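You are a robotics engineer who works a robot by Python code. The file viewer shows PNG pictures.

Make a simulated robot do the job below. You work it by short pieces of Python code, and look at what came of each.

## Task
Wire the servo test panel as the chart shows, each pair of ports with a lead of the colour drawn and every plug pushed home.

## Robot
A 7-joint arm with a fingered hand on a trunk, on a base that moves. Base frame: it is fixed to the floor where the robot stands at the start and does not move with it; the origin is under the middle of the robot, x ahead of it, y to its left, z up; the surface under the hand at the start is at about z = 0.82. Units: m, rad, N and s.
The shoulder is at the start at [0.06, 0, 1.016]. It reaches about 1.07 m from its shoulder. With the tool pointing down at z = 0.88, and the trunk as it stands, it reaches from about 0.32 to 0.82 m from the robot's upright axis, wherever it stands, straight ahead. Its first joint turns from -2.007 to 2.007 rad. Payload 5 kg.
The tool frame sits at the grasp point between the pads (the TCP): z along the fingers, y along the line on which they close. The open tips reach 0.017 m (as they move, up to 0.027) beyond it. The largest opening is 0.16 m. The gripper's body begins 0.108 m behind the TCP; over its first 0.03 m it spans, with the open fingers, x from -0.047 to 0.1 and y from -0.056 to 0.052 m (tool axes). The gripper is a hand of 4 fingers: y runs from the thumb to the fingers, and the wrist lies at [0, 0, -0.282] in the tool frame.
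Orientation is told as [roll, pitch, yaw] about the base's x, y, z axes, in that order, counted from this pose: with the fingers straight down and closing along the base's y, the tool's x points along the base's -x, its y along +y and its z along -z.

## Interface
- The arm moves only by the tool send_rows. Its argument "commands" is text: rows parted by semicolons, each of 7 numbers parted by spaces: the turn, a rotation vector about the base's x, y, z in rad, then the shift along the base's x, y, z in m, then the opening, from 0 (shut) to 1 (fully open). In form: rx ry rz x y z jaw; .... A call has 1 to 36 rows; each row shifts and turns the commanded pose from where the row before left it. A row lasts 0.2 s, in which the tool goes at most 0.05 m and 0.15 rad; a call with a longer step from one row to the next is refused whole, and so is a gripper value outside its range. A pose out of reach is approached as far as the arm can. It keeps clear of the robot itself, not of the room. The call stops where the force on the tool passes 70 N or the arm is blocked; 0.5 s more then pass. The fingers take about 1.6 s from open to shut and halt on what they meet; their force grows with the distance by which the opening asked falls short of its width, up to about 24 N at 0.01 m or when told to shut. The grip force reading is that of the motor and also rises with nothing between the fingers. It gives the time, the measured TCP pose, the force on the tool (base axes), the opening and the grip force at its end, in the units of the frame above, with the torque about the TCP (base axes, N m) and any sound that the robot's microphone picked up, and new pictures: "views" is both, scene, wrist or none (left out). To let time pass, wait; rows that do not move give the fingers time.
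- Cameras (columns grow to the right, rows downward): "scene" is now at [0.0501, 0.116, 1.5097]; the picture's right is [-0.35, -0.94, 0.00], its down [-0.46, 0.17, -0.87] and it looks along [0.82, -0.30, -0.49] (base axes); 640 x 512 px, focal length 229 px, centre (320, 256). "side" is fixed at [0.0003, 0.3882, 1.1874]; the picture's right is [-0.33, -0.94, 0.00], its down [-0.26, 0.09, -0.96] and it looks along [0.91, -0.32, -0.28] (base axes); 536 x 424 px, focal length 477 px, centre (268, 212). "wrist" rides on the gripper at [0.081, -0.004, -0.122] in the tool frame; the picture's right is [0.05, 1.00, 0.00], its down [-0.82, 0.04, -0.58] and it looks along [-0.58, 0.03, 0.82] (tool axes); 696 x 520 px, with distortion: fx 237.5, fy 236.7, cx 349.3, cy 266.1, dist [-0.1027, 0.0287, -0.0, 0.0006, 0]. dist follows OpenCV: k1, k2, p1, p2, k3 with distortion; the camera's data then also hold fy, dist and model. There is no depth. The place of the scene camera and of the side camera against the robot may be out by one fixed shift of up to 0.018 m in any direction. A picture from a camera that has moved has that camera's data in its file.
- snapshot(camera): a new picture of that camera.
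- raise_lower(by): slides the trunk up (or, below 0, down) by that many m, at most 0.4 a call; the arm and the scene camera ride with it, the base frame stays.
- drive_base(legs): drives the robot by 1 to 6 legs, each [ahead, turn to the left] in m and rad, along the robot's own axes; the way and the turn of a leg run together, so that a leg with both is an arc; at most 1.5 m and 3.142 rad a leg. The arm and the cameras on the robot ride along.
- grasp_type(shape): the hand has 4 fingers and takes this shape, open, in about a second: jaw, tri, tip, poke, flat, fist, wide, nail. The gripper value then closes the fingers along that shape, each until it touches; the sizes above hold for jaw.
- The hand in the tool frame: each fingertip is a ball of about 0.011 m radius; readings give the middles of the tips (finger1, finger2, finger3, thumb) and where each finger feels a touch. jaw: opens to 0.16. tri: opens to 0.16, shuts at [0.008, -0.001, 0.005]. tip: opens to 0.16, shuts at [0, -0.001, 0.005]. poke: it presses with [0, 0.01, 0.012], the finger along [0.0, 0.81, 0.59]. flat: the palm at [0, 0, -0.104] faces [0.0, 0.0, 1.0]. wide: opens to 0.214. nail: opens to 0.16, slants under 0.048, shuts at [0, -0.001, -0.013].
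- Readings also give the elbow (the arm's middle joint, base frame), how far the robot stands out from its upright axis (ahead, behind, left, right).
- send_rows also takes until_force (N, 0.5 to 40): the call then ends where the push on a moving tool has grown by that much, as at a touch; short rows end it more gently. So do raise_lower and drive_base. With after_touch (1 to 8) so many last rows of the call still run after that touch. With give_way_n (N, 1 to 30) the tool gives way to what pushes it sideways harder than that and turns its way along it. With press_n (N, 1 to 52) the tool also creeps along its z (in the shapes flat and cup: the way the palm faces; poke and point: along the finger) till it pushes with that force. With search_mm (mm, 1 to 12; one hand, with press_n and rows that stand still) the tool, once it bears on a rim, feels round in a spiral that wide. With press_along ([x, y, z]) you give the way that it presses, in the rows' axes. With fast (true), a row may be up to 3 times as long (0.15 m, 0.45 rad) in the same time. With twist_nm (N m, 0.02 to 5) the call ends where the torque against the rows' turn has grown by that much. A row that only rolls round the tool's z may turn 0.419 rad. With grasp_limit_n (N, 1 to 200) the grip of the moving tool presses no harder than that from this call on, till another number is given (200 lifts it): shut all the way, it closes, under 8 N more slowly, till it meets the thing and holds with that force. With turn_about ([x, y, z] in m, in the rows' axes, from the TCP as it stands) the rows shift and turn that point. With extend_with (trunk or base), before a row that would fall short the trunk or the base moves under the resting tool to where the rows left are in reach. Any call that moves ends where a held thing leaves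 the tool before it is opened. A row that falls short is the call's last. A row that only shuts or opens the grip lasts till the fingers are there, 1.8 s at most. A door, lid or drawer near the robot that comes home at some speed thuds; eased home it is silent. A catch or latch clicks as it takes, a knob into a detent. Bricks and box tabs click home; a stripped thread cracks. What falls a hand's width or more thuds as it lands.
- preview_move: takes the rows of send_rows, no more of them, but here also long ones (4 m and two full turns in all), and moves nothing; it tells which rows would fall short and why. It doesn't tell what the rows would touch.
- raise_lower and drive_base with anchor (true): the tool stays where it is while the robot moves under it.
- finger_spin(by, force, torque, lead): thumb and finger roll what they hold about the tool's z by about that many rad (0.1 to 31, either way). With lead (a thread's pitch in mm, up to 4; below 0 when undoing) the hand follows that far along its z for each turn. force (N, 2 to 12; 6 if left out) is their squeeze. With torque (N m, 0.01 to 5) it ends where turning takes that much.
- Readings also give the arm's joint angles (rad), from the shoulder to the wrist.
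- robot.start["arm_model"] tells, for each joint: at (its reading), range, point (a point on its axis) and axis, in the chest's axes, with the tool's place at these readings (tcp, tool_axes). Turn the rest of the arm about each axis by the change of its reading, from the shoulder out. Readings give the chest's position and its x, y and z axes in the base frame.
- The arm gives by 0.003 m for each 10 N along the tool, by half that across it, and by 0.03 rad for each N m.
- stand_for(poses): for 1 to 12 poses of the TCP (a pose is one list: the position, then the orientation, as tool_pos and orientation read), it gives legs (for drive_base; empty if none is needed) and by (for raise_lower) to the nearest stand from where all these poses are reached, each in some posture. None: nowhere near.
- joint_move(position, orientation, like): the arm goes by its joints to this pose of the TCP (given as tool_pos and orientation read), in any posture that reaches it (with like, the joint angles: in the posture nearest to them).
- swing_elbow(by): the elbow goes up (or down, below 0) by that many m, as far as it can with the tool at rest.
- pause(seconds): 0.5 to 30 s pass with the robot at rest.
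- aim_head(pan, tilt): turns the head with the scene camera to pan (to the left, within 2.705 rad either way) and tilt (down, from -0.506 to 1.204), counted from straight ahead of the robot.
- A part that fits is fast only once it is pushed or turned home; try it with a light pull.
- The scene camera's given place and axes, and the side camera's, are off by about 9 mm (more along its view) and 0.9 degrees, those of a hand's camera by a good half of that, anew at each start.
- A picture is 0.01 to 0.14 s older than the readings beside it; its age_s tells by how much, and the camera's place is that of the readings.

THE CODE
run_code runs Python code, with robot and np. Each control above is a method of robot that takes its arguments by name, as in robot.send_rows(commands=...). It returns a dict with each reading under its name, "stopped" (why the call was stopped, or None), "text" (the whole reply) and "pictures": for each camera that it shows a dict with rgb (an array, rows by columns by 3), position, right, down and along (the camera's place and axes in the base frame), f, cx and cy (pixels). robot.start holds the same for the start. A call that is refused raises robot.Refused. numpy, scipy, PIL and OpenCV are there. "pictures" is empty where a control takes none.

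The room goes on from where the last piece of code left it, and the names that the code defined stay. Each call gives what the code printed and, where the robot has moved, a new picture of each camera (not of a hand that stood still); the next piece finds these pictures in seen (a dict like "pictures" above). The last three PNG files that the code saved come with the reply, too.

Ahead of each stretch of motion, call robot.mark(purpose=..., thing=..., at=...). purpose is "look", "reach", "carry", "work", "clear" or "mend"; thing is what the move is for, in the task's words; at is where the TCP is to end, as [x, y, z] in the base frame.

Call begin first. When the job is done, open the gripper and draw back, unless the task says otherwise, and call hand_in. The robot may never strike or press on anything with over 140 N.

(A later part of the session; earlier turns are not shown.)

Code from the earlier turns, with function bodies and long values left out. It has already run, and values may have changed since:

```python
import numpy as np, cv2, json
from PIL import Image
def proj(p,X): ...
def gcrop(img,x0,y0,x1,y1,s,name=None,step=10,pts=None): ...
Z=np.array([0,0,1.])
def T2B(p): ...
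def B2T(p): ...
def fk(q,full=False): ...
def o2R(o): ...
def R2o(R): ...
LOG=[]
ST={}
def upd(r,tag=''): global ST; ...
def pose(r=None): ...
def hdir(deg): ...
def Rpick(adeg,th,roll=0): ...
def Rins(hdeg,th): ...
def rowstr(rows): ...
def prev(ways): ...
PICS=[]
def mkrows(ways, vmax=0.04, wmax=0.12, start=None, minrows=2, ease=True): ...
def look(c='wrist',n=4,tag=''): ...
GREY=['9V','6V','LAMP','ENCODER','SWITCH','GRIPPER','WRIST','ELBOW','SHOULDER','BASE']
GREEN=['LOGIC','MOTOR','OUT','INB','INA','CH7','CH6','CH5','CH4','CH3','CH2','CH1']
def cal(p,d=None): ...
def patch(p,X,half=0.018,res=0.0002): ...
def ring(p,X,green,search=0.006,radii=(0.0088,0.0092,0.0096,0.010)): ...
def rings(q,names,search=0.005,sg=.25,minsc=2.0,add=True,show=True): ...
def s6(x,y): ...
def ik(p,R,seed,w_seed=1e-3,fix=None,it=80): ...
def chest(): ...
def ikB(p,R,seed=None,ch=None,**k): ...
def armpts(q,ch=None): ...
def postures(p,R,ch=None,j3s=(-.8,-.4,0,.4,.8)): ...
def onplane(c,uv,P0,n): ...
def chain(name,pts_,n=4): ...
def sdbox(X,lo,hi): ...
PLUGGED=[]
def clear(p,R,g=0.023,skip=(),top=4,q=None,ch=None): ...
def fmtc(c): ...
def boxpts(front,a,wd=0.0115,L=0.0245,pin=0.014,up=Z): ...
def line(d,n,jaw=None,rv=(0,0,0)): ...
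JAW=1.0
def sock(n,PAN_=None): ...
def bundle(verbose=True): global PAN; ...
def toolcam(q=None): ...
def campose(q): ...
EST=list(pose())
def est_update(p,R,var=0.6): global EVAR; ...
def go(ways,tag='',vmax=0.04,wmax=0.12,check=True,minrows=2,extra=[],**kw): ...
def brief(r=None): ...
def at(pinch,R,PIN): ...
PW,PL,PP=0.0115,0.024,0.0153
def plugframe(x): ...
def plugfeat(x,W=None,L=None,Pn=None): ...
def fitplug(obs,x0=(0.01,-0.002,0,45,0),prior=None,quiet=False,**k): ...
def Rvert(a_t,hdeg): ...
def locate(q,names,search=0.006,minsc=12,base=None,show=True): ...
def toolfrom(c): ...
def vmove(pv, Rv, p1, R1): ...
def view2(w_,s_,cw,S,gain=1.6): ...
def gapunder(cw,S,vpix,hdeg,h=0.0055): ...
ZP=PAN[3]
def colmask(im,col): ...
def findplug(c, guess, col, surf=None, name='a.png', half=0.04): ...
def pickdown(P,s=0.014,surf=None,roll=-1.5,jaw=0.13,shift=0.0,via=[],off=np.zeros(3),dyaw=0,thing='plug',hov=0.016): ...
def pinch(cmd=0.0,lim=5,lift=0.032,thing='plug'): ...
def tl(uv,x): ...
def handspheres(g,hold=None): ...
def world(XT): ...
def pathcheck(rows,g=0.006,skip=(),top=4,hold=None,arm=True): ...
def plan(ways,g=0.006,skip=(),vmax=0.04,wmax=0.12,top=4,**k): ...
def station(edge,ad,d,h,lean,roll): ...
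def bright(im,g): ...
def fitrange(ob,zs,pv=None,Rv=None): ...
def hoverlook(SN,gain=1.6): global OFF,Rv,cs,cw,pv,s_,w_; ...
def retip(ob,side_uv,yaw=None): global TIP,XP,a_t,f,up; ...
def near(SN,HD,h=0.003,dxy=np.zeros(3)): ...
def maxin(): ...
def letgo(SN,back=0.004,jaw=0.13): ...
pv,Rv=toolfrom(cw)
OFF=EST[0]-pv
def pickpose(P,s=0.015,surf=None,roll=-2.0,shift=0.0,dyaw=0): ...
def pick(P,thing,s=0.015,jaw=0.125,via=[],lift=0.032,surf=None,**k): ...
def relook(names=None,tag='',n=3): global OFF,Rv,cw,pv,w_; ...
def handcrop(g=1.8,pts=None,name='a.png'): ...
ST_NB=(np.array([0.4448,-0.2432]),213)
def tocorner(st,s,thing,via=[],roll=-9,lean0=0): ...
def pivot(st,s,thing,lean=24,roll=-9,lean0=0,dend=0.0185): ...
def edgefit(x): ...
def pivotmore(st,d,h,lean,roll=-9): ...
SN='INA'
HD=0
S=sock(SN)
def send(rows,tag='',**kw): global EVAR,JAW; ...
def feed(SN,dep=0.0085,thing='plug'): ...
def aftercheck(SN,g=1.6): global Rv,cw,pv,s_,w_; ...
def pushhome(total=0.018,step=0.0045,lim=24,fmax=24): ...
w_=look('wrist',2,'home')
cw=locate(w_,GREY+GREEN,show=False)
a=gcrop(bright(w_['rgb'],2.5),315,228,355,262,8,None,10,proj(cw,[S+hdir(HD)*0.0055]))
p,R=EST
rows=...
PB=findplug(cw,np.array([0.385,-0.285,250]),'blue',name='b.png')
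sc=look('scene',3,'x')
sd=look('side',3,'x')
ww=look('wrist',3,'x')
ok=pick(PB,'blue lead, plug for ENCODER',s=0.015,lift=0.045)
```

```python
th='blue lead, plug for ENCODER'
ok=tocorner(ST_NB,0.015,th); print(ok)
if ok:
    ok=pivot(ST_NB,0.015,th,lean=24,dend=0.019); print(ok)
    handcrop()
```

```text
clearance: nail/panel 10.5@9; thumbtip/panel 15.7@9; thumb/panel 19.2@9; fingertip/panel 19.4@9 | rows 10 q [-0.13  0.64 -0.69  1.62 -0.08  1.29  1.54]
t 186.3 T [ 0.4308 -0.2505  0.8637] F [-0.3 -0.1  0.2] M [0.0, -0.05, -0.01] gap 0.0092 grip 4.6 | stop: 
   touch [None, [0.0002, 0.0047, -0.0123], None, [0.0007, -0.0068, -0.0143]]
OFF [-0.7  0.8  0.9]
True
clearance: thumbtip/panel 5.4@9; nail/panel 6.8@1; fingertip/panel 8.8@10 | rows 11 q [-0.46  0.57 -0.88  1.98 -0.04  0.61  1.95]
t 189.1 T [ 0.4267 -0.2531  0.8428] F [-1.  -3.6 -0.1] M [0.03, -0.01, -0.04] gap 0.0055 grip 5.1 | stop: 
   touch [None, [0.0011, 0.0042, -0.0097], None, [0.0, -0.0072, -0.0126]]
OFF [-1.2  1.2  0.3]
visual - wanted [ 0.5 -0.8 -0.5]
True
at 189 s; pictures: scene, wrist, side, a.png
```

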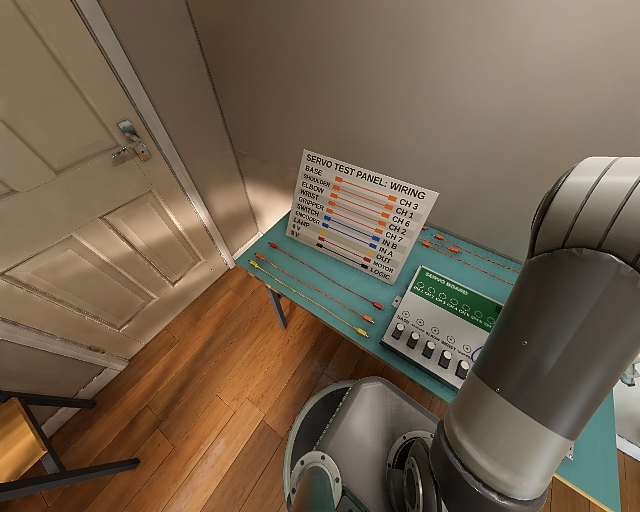

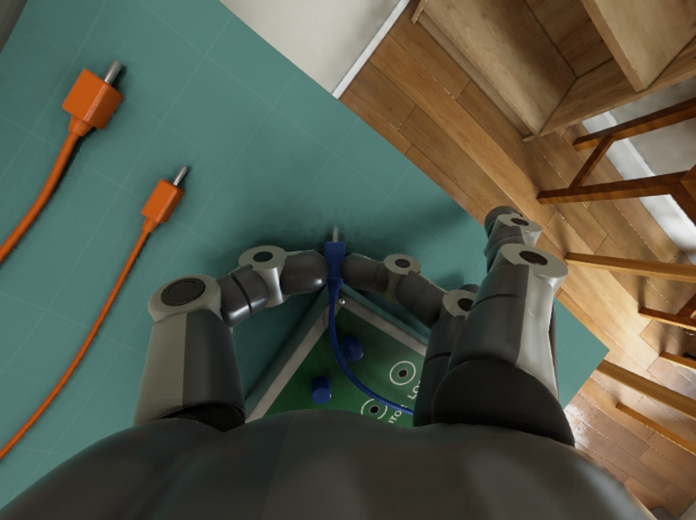

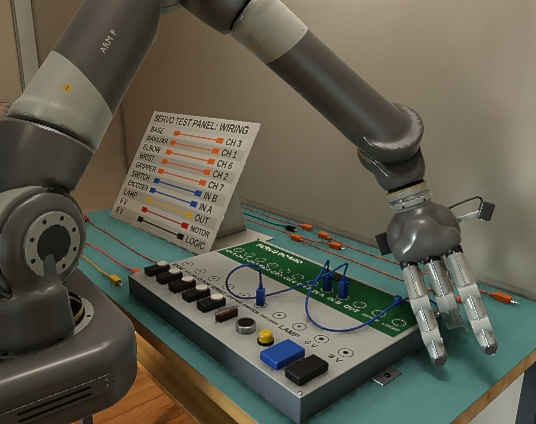

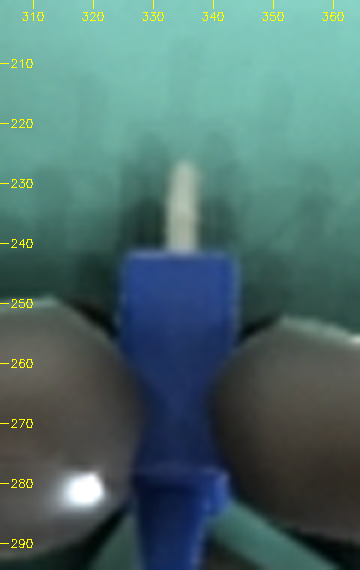

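```python
ob={'tip':(335.2,226.3),'ft':(334.3,241.4),'rt':(334.5,277.8)}
fitrange(ob,[0.002,0.004,0.006,0.008,0.010,0.012],pv,Rv)
print(ST['fingertips'], ST['touch'])
for k in ['clearance']: pass
for hd in (-55,-70,-40,45,30,60,0):
    for th_ in (65,75):
        a_=np.array([np.cos(np.radians(th_)),0,np.sin(np.radians(th_))]); Ri=Rvert(a_,hd); T_=np.array([0.005,-0.002,0.008])+a_*PP
        print(hd,th_,fmtc(clear(sock('ENCODER')-Z*0.009-Ri@T_,Ri,0.006,top=4)))
    Rs=Rpick(hd,0); print('   upright',fmtc(clear(sock('ENCODER')+Z*(PL+0.002),Rs,0.006,top=3)),'| open',fmtc(clear(sock('ENCODER')+Z*(PL+0.002+0.006),Rs,0.0152,top=3)))
```

```text
zf 2 theta 61.9 yaw -2.6 s 16.5 up 0.8 res 0.22 tip over table 13.5
zf 4 theta 60.7 yaw -2.6 s 17.7 up 3.1 res 0.31 tip over table 11.5
zf 6 theta 59.4 yaw -2.6 s 18.9 up 5.4 res 0.41 tip over table 9.6
zf 8 theta 58.1 yaw -2.6 s 19.9 up 7.8 res 0.50 tip over table 7.6
zf 10 theta 56.8 yaw -2.6 s 20.8 up 10.2 res 0.60 tip over table 5.7
zf 12 theta 55.5 yaw -2.6 s 21.6 up 12.7 res 0.69 tip over table 3.7
[[0.0311, 0.0996, 0.0017], [-0.0006, 0.0117, -0.012], [-0.0296, 0.0996, 0.0025], [0.0, -0.0178, -0.0137]] [None, [0.0011, 0.0042, -0.0097], None, [0.0, -0.0072, -0.0126]]
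-55 65 spare/panel -10.4; thumb/plug SWITCH -4.9; thumbtip/plug SWITCH 7.1; thumb/parts 12.3
-55 75 spare/panel -6.0; thumb/plug SWITCH -0.2; thumbtip/plug SWITCH 10.0; thumb/parts 10.2
   upright thumb/plug SWITCH 4.5; thumbtip/plug SWITCH 10.0; spare/panel 12.5 | open thumb/plug SWITCH 7.2; thumbtip/plug SWITCH 9.6; nail/plug SWITCH 17.2
-70 65 thumb/plug SWITCH -15.4; spare/panel -10.4; thumbtip/plug SWITCH 6.1; nail/panel 13.1
-70 75 thumb/plug SWITCH -10.5; spare/panel -6.0; thumbtip/plug SWITCH 7.7; nail/panel 14.0
   upright thumb/plug SWITCH -3.5; thumbtip/plug SWITCH 7.1; spare/panel 12.5 | open thumb/plug SWITCH 0.5; thumbtip/plug SWITCH 5.7; nail/plug SWITCH 17.2
-40 65 spare/panel -10.4; spare/plug INB 4.1; thumb/plug SWITCH 4.1; thumb/parts 6.6
-40 75 spare/panel -6.0; thumb/parts 6.0; spare/plug INB 7.7; thumb/plug SWITCH 8.6
   upright spare/plug INB 9.1; thumb/plug SWITCH 12.0; spare/panel 12.5 | open thumb/plug SWITCH 14.1; thumbtip/plug SWITCH 14.5; spare/plug INB 17.9
45 65 spare/panel -10.4; finger/plug SWITCH 2.0; thumb/parts 4.0; fingertip/plug SWITCH 10.8
45 75 spare/panel -6.0; thumb/parts 5.7; finger/plug SWITCH 6.8; fingertip/plug SWITCH 13.9
   upright finger/plug SWITCH 11.2; spare/panel 12.5; fingertip/plug SWITCH 15.7 | open finger/plug SWITCH 13.3; fingertip/plug SWITCH 15.0; nail/plug SWITCH 21.4
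30 65 spare/panel -10.4; spare/plug INA -1.8; thumb/parts 3.4; finger/plug SWITCH 10.4
30 75 spare/panel -6.0; spare/plug INA -4.5; thumb/parts 4.6; nail/panel 14.0
   upright spare/plug INA -1.4; spare/panel 12.5; thumb/parts 15.6 | open spare/plug INA 7.3; finger/plug SWITCH 18.9; fingertip/plug SWITCH 19.0
60 65 spare/panel -10.4; finger/plug SWITCH -7.7; thumb/parts 6.3; fingertip/plug SWITCH 8.8
60 75 spare/panel -6.0; finger/plug SWITCH -2.6; thumb/parts 9.4; fingertip/plug SWITCH 11.1
   upright finger/plug SWITCH 4.0; spare/panel 12.5; fingertip/plug SWITCH 13.3 | open finger/plug SWITCH 7.0; fingertip/plug SWITCH 11.6; nail/plug SWITCH 21.0
0 65 spare/panel -10.4; spare/plug INB -0.5; spare/plug INA 0.7; thumb/parts 3.2
0 75 spare/panel -6.0; spare/plug INA 1.2; spare/plug INB 1.3; thumb/parts 3.9
   upright spare/plug INB 1.4; spare/plug INA 5.8; spare/panel 12.5 | open spare/plug INB -0.1; spare/plug INA 4.3; thumb/parts 20.2
at 189 s; pictures: none, as the robot has not moved
```

```python
ims=[]
for p in PICS:
    if p['cam']=='wrist' and p['tag'] in('pivot',):
        st=p['st']; print(p['tag'],st.get('time'),{k:st[k] for k in st if k in('gripper_gap','opening','grip_force','gap')},np.round(st['fingertips'][1],4),np.round(st['fingertips'][3],4),st['touch'][1],st['touch'][3])
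        ims.append(gcrop(bright(p['rgb'],1.8),310,210,360,295,5,None,10))
print(ST.keys())
Image.fromarray(np.hstack(ims[-6:])).save('a.png')
```

```text
pivot None {} [ 0.0008  0.0113 -0.0134] [-0.0002 -0.0173 -0.014 ] [0.0006, 0.0036, -0.01] [0.0006, -0.0069, -0.0119]
pivot None {} [ 0.      0.0124 -0.0121] [-0.0002 -0.0173 -0.014 ] [0.0002, 0.0039, -0.0065] [0.0004, -0.0078, -0.01]
pivot None {} [-0.0006  0.0117 -0.012 ] [ 0.     -0.0178 -0.0137] [0.0011, 0.0042, -0.0097] [0.0, -0.0072, -0.0126]
dict_keys(['stopped', 'text', 'time_s', 'tool_pos', 'orientation', 'contact_force', 'moment', 'finger_gap', 'grasp_force', 'shape', 'fingertips', 'touch', 'joint angles', 'elbow', "joints allow a turn about the tool's z of", 'trunk travel left (down, up)', 'robot x, y, heading', 'stands out', 'chest position', 'chest axes', 'head pan, tilt', 'pictures'])
at 189 s; pictures: a.png
```

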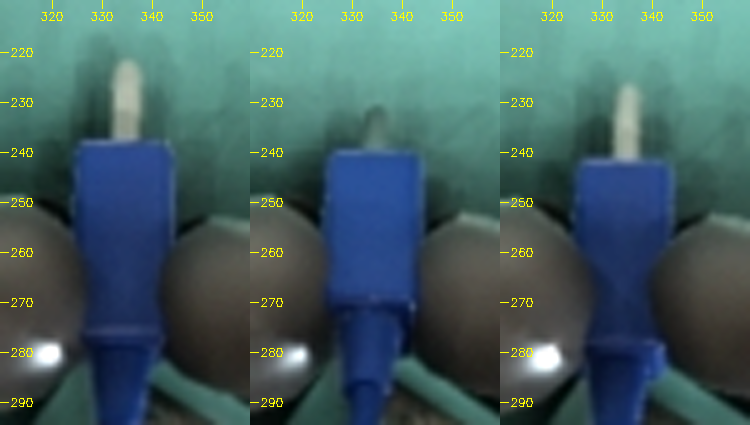

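```python
for p in PICS:
    if p['cam']=='wrist' and p['tag'] in('pivot','corner'):
        st=p['st']; print(p['tag'],st['time_s'],st['finger_gap'],B2T(st['contact_force']).round(1),np.round(B2T(st['tool_pos']),4))
r=upd(robot.pause(seconds=0.6)); brief(r)
gcrop(bright(w_['rgb'],2.0),280,230,400,350,8,'a.png',10,proj(cw,[T2B([0.4448,-0.2432,ZP]),T2B([0.445,-0.246,ZP])]))
```

```text
corner 143.4 0.0083 [0.2 0.9 0.3] [ 0.4306 -0.2506  0.8647]
pivot 146.0 0.0057 [-1.9 -2.1  0.9] [ 0.4293 -0.2509  0.843 ]
pivot 147.4 0.0049 [-0.3 -2.1  0.1] [ 0.4288 -0.2505  0.8387]
corner 186.3 0.0092 [-0.3 -0.1  0.2] [ 0.4308 -0.2505  0.8637]
pivot 189.1 0.0055 [-1.  -3.6 -0.1] [ 0.4267 -0.2531  0.8428]
t 189.7 T [ 0.4264 -0.2529  0.8426] F [ 1.6 -2.6  0.9] M [0.04, 0.01, -0.06] gap 0.0055 grip 5.1 | stop: 
   mean force [1.12, -2.38, 0.54]
   touch [None, [0.0028, 0.0034, -0.0077], None, [-0.001, -0.0085, -0.0129]]
at 190 s; pictures: scene, wrist, side, a.png
```

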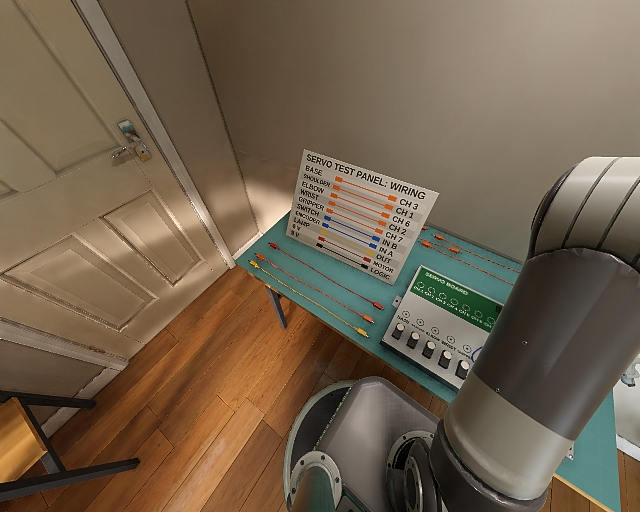

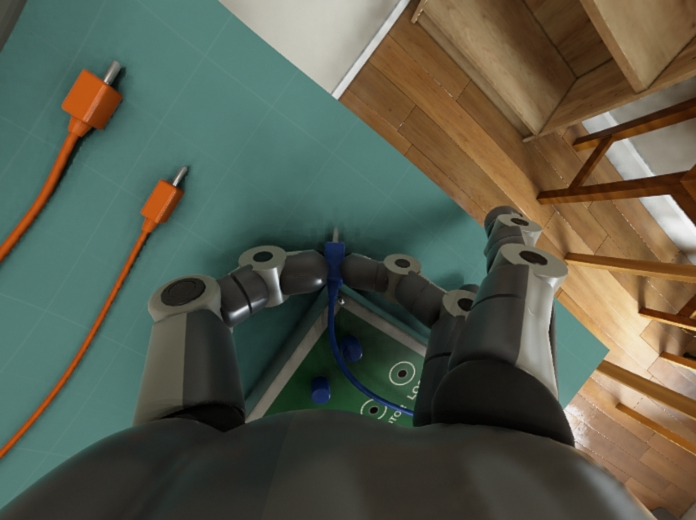

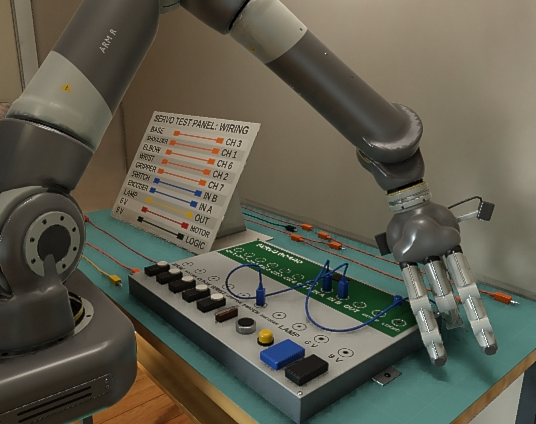

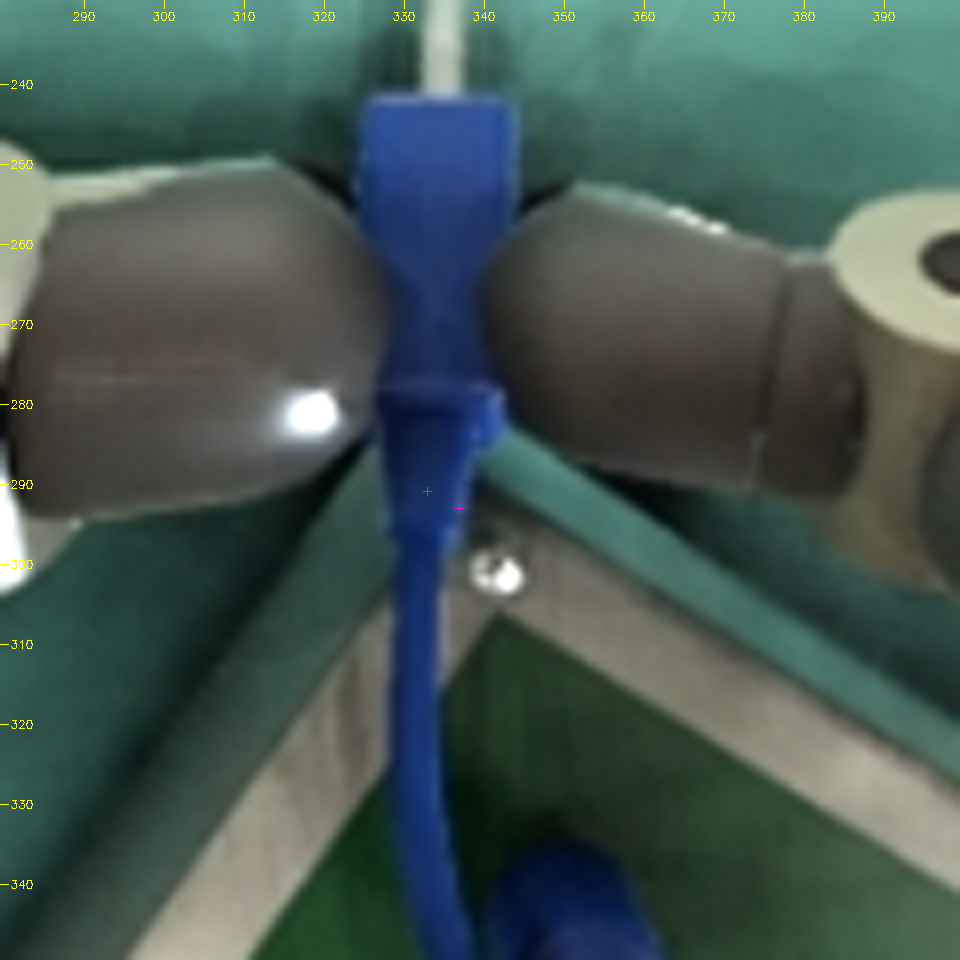

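```python
ST_NB2=((0.4443,-0.2424),213)
pivotmore(ST_NB2,0.0165,-0.0185,26); handcrop()
```

```text
clearance: thumbtip/panel 2.2@4; spare/table 6.1@4; thumb/panel 6.4@4 | rows 5 q [-0.5   0.58 -0.91  2.01 -0.02  0.54  1.99]
t 191.0 T [ 0.427  -0.2492  0.8378] F [-1.1 -2.   1.6] M [0.03, -0.04, 0.0] gap 0.0054 grip 5.5 | stop: 
   touch [None, [0.0007, 0.0046, -0.0079], None, [0.0006, -0.0072, -0.0125]]
OFF [-0.3  0.9 -1. ]
visual - wanted [-1.2 -0.   1.1]
at 191 s; pictures: scene, wrist, side, a.png
```

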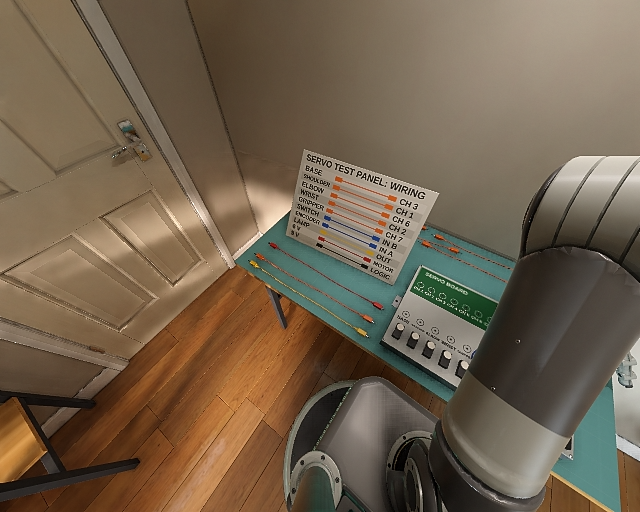

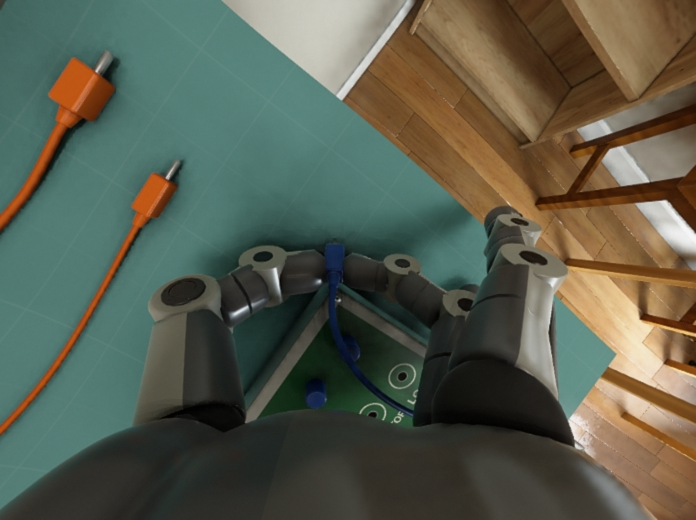

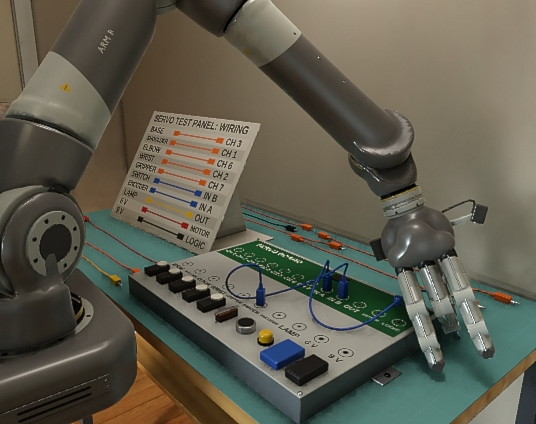

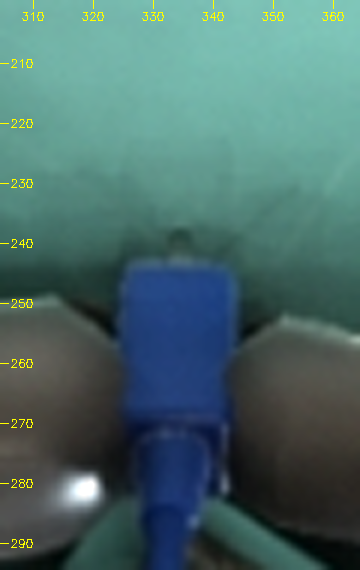

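```python
ob={'tip':(334.5,237.5),'ft':(334.2,243.0),'rt':(334.0,269.3)}
fitrange(ob,[0.002,0.004,0.006,0.008,0.010,0.012],pv,Rv)
XP=fitplug(ob,prior=lambda x:[(x[2]-0.006)/1e-5],quiet=True); f,a_t,up,_=plugframe(XP); TIP=f+a_t*PP; print(TIP, maxin())
for hd in (-55,-48,-40,45,52):
    Ri=Rvert(a_t,hd); print(hd,fmtc(clear(sock('ENCODER')-Z*0.009-Ri@TIP,Ri,0.006,top=5)))
```

```text
zf 2 theta 85.3 yaw -2.6 s 15.2 up -2.4 res 0.81 tip over table 4.8
zf 4 theta 84.7 yaw -2.6 s 17.1 up -0.9 res 0.85 tip over table 2.6
zf 6 theta 84.1 yaw -2.6 s 19.0 up 0.6 res 0.90 tip over table 0.4
zf 8 theta 83.6 yaw -2.6 s 20.9 up 2.1 res 0.94 tip over table -1.8
zf 10 theta 83.0 yaw -2.6 s 22.7 up 3.7 res 0.99 tip over table -4.0
zf 12 theta 82.4 yaw -2.6 s 24.5 up 5.3 res 1.03 tip over table -6.2
[ 0.003  -0.0028  0.0212] 0.008170887536932276
-55 spare/panel 0.3; thumb/plug SWITCH 1.0; thumb/parts 5.9; thumbtip/plug SWITCH 9.7; nail/panel 11.9
-48 spare/panel 0.3; thumb/parts 3.4; thumb/plug SWITCH 5.2; thumbtip/plug SWITCH 11.2; nail/panel 11.9
-40 spare/panel 0.3; thumb/parts 1.6; spare/plug INB 8.4; thumb/plug SWITCH 9.7; nail/panel 11.9
45 spare/panel 0.3; thumb/parts 1.9; finger/plug SWITCH 7.6; nail/panel 11.9; thumbtip/panel 13.9
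52 spare/panel 0.3; finger/plug SWITCH 3.6; thumb/parts 3.7; nail/panel 11.9; fingertip/plug SWITCH 12.9
at 191 s; pictures: none, as the robot has not moved
```

```python
def leave(st,d=0.007,h=0.03):
    p,R=EST; return [(p+hdir(st[1])*d+Z*0.008,R,0.),(p+hdir(st[1])*d+Z*(h+0.01),Rpick(st[1]+6,14,-5),0.)]
SN='ENCODER'; HD=-48; S=sock(SN); Ri=Rvert(a_t,HD); ph=S+Z*0.016-Ri@TIP+OFF
ways=leave(ST_NB)+[(T2B([0.49,-0.14,ZP+0.075]),Rpick(-90,4,0),0.),(ph+Z*0.025+T2B([-0.012,-0.004,0])-T2B([0,0,0]),Ri,0.),(ph,Ri,0.)]
rows=plan(ways,vmax=0.03,wmax=0.12,top=6)
```

```text
clearance: thumbtip/panel 7.8@0; thumb/panel 10.8@0; thumb/plug SWITCH 12.2@19; fingertip/panel 13.4@0; spare/table 13.7@0; nail/panel 14.0@1 | rows 20 q [-0.26 -0.1  -0.42  2.39 -0.47  1.02  0.47]
at 191 s; pictures: scene, wrist, side
```

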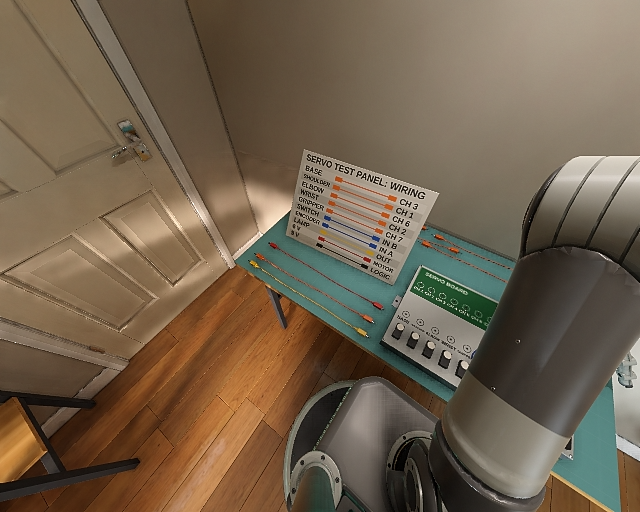

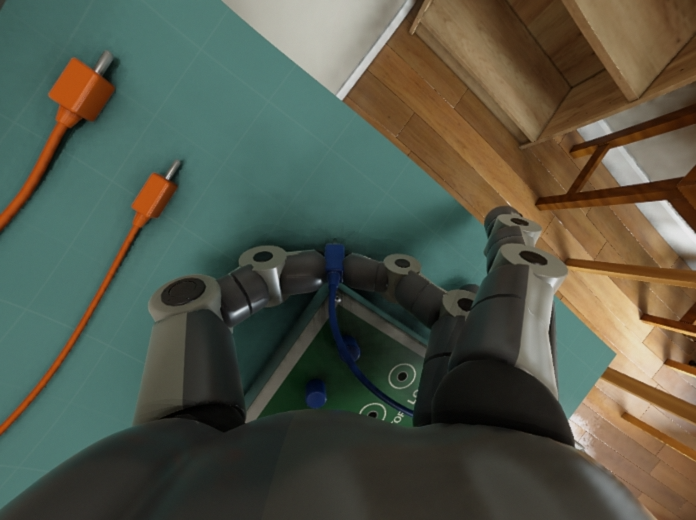

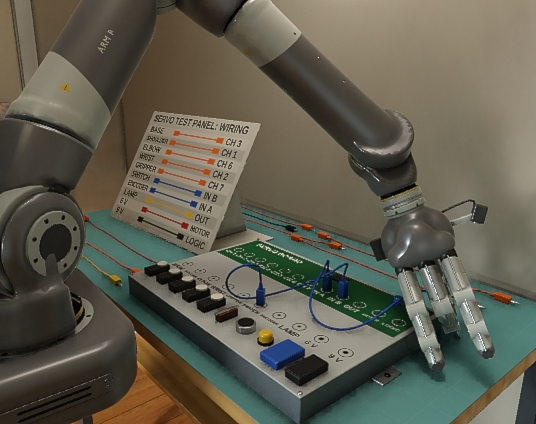

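```python
robot.mark(purpose='carry',thing=th,at=list(ph)); r=send(rows,until_force=None) if False else send(rows); brief(); hoverlook(SN)
```

```text
t 195.5 T [ 0.5883 -0.0572  0.891 ] F [0.9 0.2 0.1] M [0.01, -0.02, 0.03] gap 0.0045 grip 5.6 | stop: 
   touch [None, [0.0001, 0.0051, -0.01], None, [0.0001, -0.0065, -0.0122]]
located wrist ['ENCODER', 'GRIPPER', 'WRIST', 'LOGIC', 'MOTOR', 'OUT', 'INB', 'INA', 'CH7'] shift [-0.3 -1.5 -0.5] rot [-0.7 -2.1 -0.3] rms 0.06
tip rel socket [ 1.7  0.3 14.5] tilt [0.1 0.2]
at 195 s; pictures: scene, wrist, side, a.png
```

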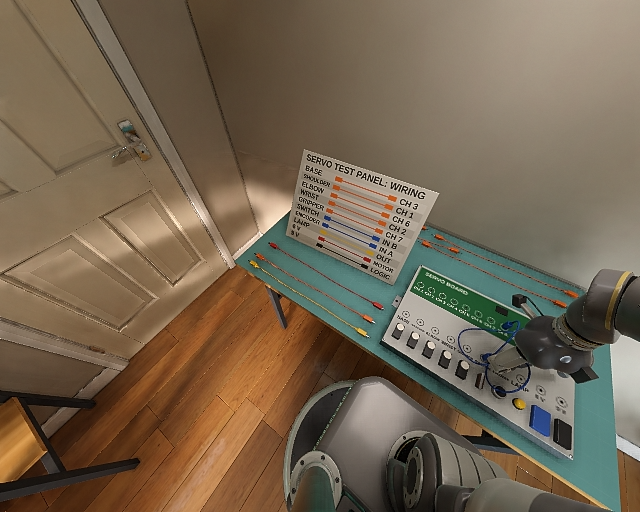

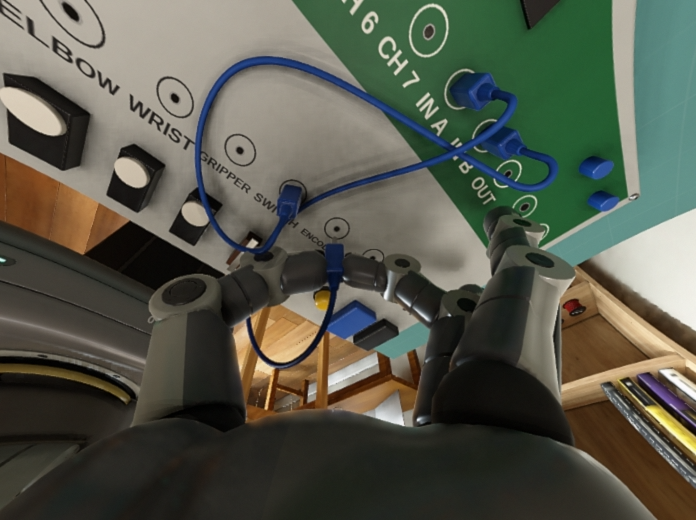

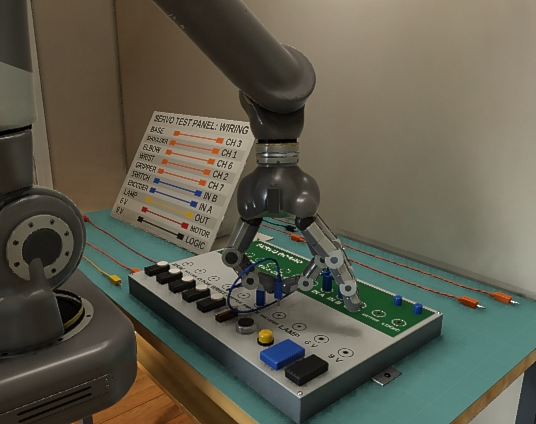

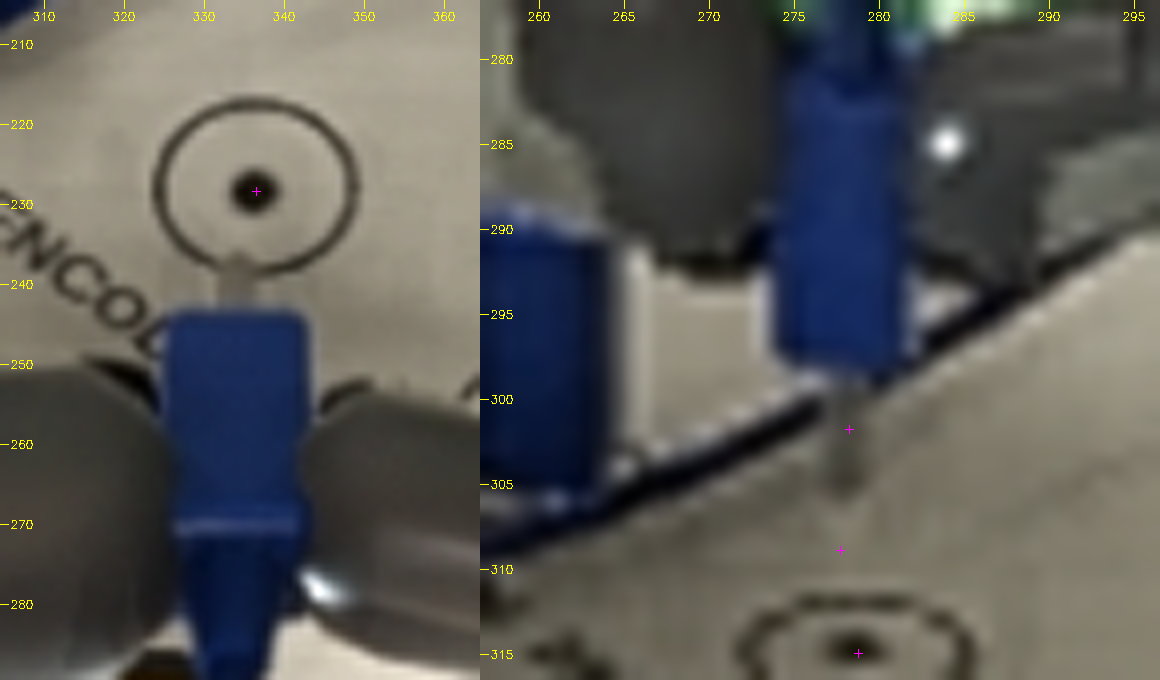

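```python
ob={'tip':(334.0,236.4),'ft':(333.8,243.3),'rt':(333.8,270.3)}
retip(ob,(278.0,305.7)); print(a_t)
near(SN,HD); hoverlook(SN); print('maxin',maxin())
```

```text
tip in tool [ 3.8 -3.  22.1] [array([ 0.2, -0. ]), array([-0.1, -0. ])]
front [ 1.  -2.4  7. ] theta 81.7 yaw -3.0 tip [ 3.2 -3.2 22.1] pinch s 19.9 up 1.9 sd [0.2 0.1 0.1 0.6 0.4] res [-0.2 -1.4  0.4  2.3 -0.2 -0.9 -0.  -0.6]
[ 0.1443 -0.0517  0.9882]
t 196.2 T [ 0.5856 -0.0581  0.8806] F [-0.7  1.1  0.1] M [0.01, -0.01, 0.02] gap 0.0045 grip 5.1 | stop: 
   touch [None, [-0.0001, 0.0054, -0.0098], None, [0.0, -0.0071, -0.0118]]
located wrist ['ENCODER', 'GRIPPER', 'WRIST', 'LOGIC', 'MOTOR', 'OUT', 'INB', 'INA', 'CH7'] shift [-0.9 -1.6 -0.1] rot [-0.5 -2.3 -0.4] rms 0.10
tip rel socket [-0.3 -0.4  2.6] tilt [0.2 0. ]
maxin 0.010356607554914013
at 196 s; pictures: scene, wrist, side, a.png
```

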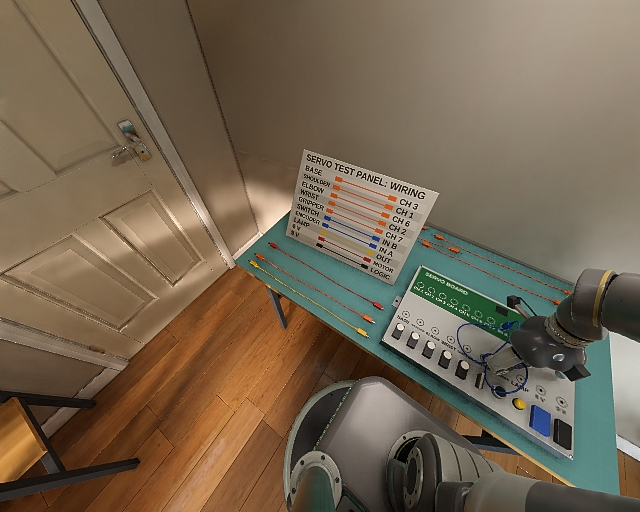

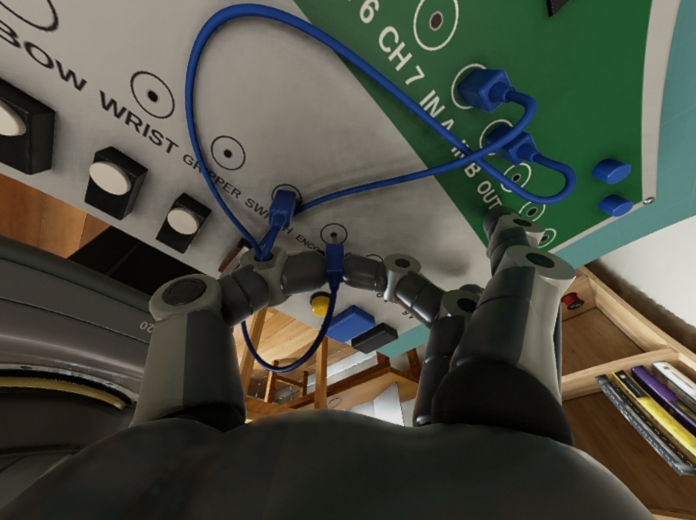

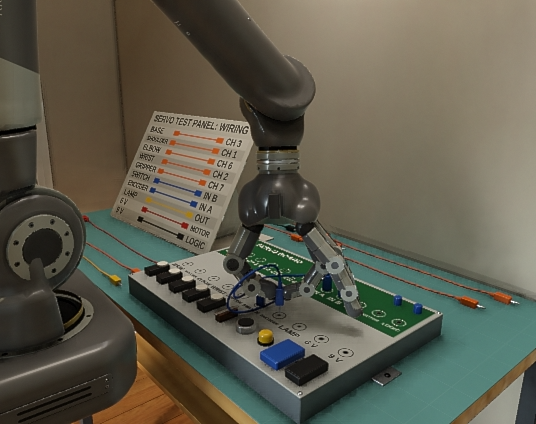

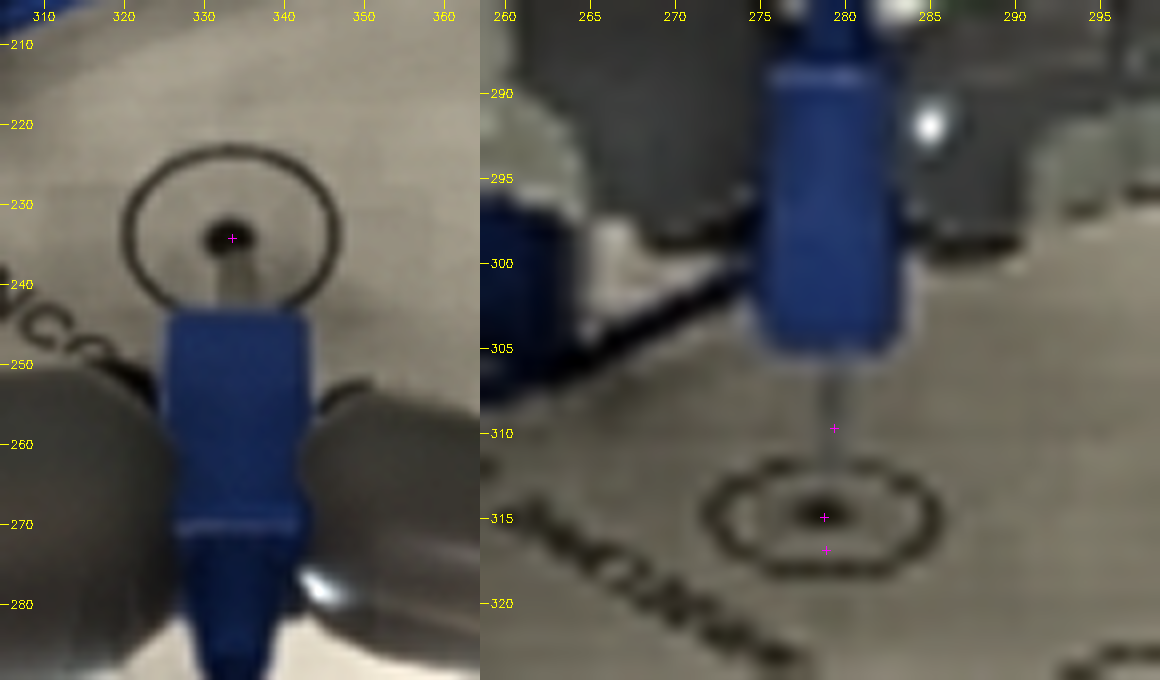

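```python
ok=feed(SN,dep=0.0095,thing='blue plug'); aftercheck(SN)
```

```text
t 197.8 T [ 0.5872 -0.0574  0.8736] F [-0.2  1.5  2.8] M [0.0, -0.02, -0.02] gap 0.0038 grip 8.4 | stop: 
   touch [None, [0.0003, 0.0055, -0.0082], None, [-0.0002, -0.0075, -0.0071]]
t 198.7 T [ 0.5865 -0.0582  0.8706] F [ 0.4 -0.3  4.4] M [-0.01, -0.02, 0.03] gap 0.0039 grip 9.1 | stop: 
   touch [None, [0.0011, 0.0048, -0.0077], None, [0.0007, -0.0069, -0.0073]]
tip rel socket [ 0.5 -0.3 -8.1]
at 199 s; pictures: scene, wrist, side, a.png
```

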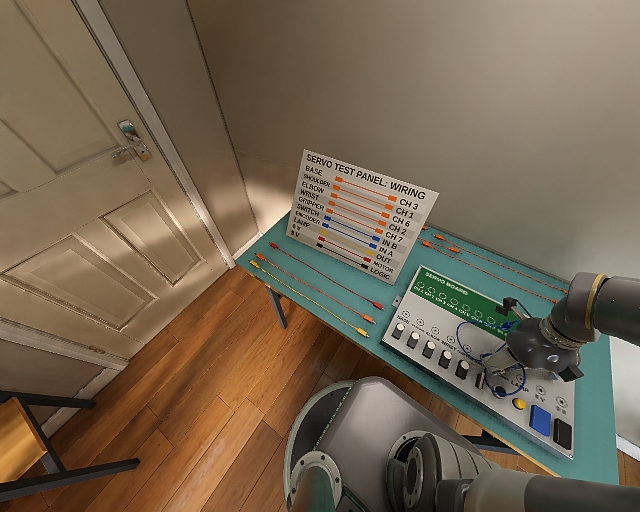

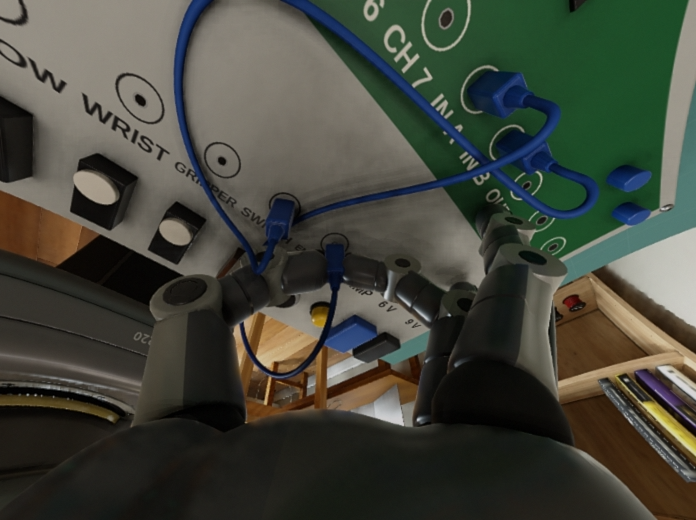

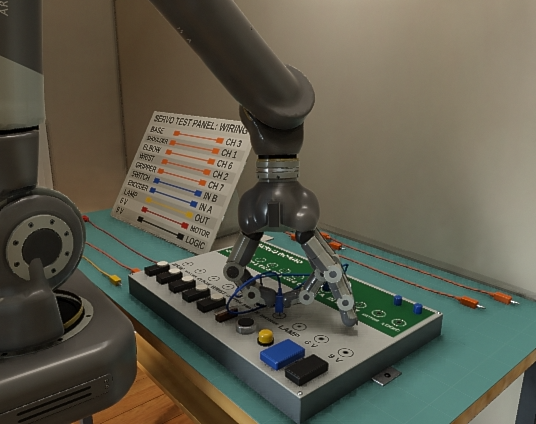

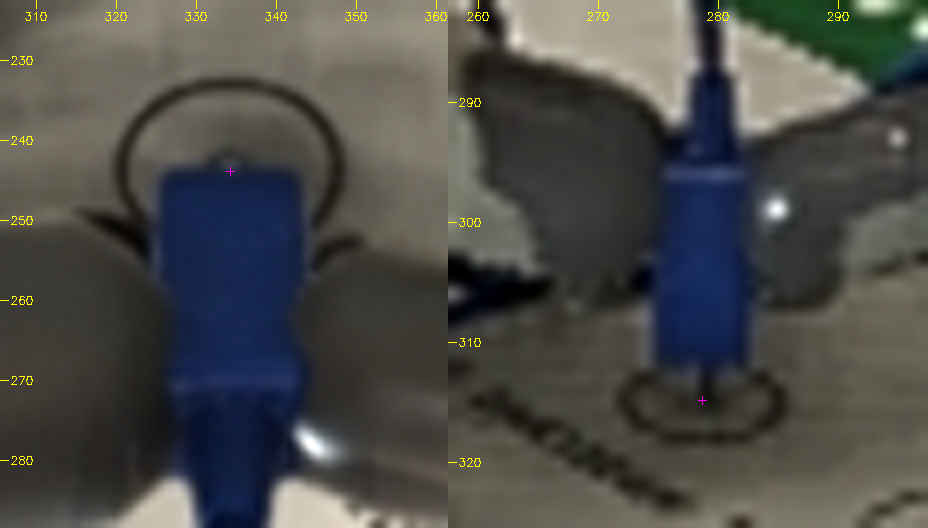

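```python
def stage2(SN,HD,vpix=None,gap=None,thing='plug',push=True):
    S=sock(SN); gap=gapunder(cw,S,vpix,HD)*1e-3 if gap is None else gap; print('gap %.1f'%(gap*1e3))
    o=EST[0]-pv; Rs=Rpick(HD,0); ps=S+Z*(gap+PL+0.002)+Rs[:,1]*0.002+o
    robot.mark(purpose='work',thing=thing+' home in '+SN,at=list(ps-Z*gap))
    send([[0,0,0,0,0,0,0.095]])
    rows=mkrows([(ps,Rs,0.095)],0.007,0.06,start=tuple(EST),minrows=3); pathcheck(rows,0.0152,(),3); send(rows)
    r=send([[0,0,0,0,0,0,0.]],grasp_limit_n=8); brief()
    if push: return pushhome(lim=20)
print(gapunder(cw,S,243.6,HD))
print(stage2(SN,HD,243.6,thing='blue plug')); aftercheck(SN)
```

```text
6.80326604378094
gap 6.8
clearance: thumb/parts 3.7@0; thumb/plug SWITCH 6.7@0; thumbtip/plug SWITCH 10.0@0 | rows 5 q [-0.22 -0.11 -0.48  2.41 -0.33  0.97  0.31]
t 202.8 T [ 0.5865 -0.0582  0.8859] F [ 0.5 -0.9  0.3] M [0.01, -0.02, 0.03] gap 0.0049 grip 7.7 | stop: 
   mean force [-0.08, -0.16, 0.13]
   touch [None, [0.0016, 0.0036, -0.0022], None, [0.0023, -0.0068, -0.0038]]
  F [1.6 1.5 5.7] z 0.8843  
  F [-0.7  1.2  6.5] z 0.8787  
  F [-1.3  1.1 10.6] z 0.8764 snap 
** tool is 5.6 mm from its aim
  F [ 1.2  3.2 16.3] z 0.8761
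True
tip rel socket [ 2.8 -1.4 -1.2]
at 206 s; pictures: scene, wrist, side, a.png
```

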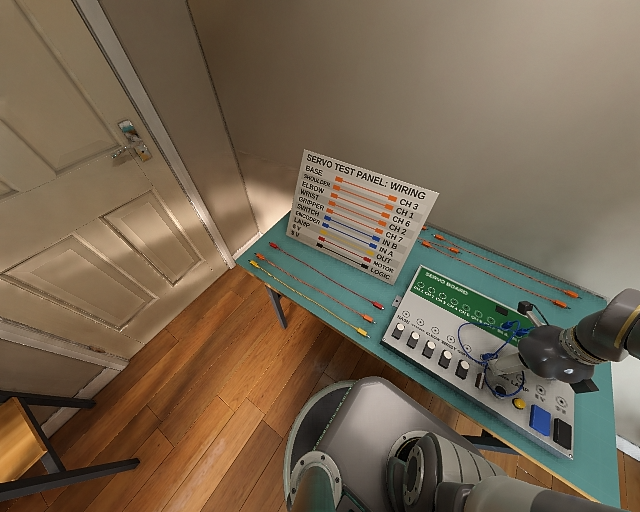

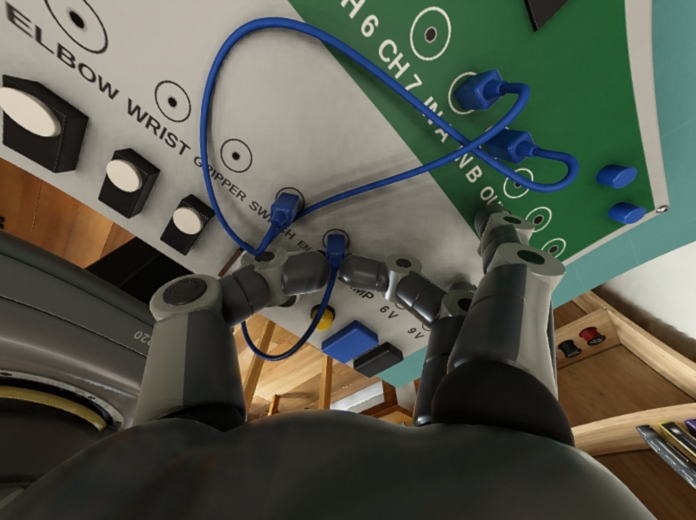

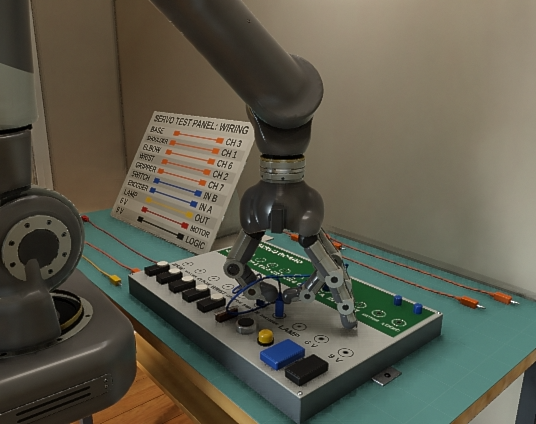

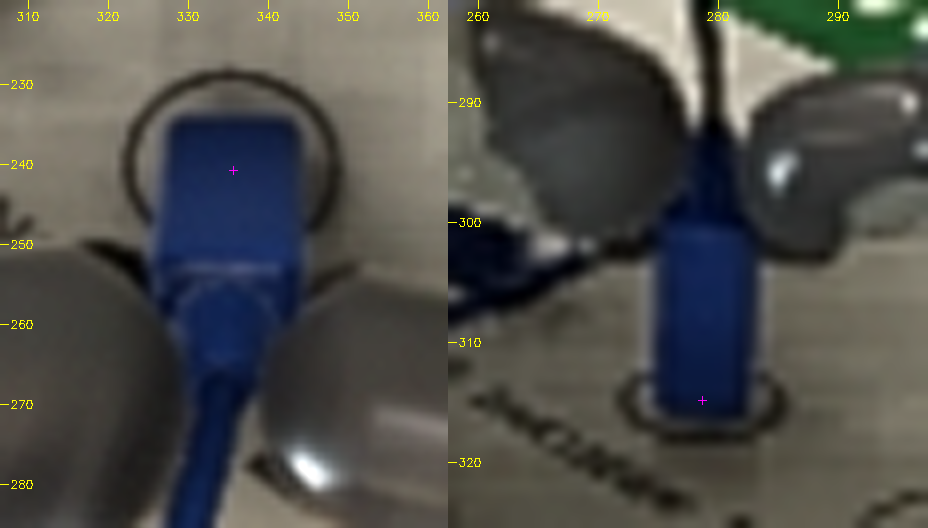

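```python
PLUGGED.append('ENCODER')
print({n:B2T(sock(n))[:2].round(4).tolist() for n in GREY+GREEN})
L=[k for k,v in globals().items() if isinstance(v,list) and len(v)>50]; print(L)
```

```text
{'9V': [0.4665, -0.0585], '6V': [0.5074, -0.0585], 'LAMP': [0.5482, -0.0585], 'ENCODER': [0.5891, -0.0585], 'SWITCH': [0.6299, -0.0585], 'GRIPPER': [0.6707, -0.0585], 'WRIST': [0.7116, -0.0584], 'ELBOW': [0.7524, -0.0584], 'SHOULDER': [0.7933, -0.0584], 'BASE': [0.8341, -0.0584], 'LOGIC': [0.4678, -0.1719], 'MOTOR': [0.5017, -0.1719], 'OUT': [0.5364, -0.1719], 'INB': [0.5692, -0.1719], 'INA': [0.6021, -0.1719], 'CH7': [0.635, -0.1719], 'CH6': [0.6678, -0.1719], 'CH5': [0.7007, -0.1719], 'CH4': [0.7336, -0.1719], 'CH3': [0.7664, -0.1719], 'CH2': [0.7993, -0.1719], 'CH1': [0.8322, -0.1719]}
['LOG', 'PICS', 'OBS', 'names']
at 206 s; pictures: none, as the robot has not moved
```

```python
for tag,r in LOG:
    if r.get('shape')=='nail' or 'nail' in str(r.get('shape')):
        p,R=pose(r); b=B2T(p); ft=np.array(r['fingertips']); W=B2T(ft@R.T+p)
        if b[2]<0.87 and b[1]<-0.26:
            print('t%.1f'%r['time_s'],b.round(4),'gap %.4f'%r['finger_gap'],'sp',(ft[0]*1e3).round(0),(ft[2]*1e3).round(0),'W',W[0].round(3),W[2].round(3),'F',B2T(r['contact_force']).round(0),[None if t is None else round(t[2]*1e3) for t in r['touch']])
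```

```text
Traceback (most recent call last):
  File "code93", line 6, in <module>
    print('t%.1f'%r['time_s'],b.round(4),'gap %.4f'%r['finger_gap'],'sp',(ft[0]*1e3).round(0),(ft[2]*1e3).round(0),'W',W[0].round(3),W[2].round(3),'F',B2T(r['contact_force']).round(0),[None if t is None else round(t[2]*1e3) for t in r['touch']])
                                                                                                                                                                                                                                         ~^^^^^^^^^
KeyError: 'touch'
at 206 s; pictures: none, as the robot has not moved
```

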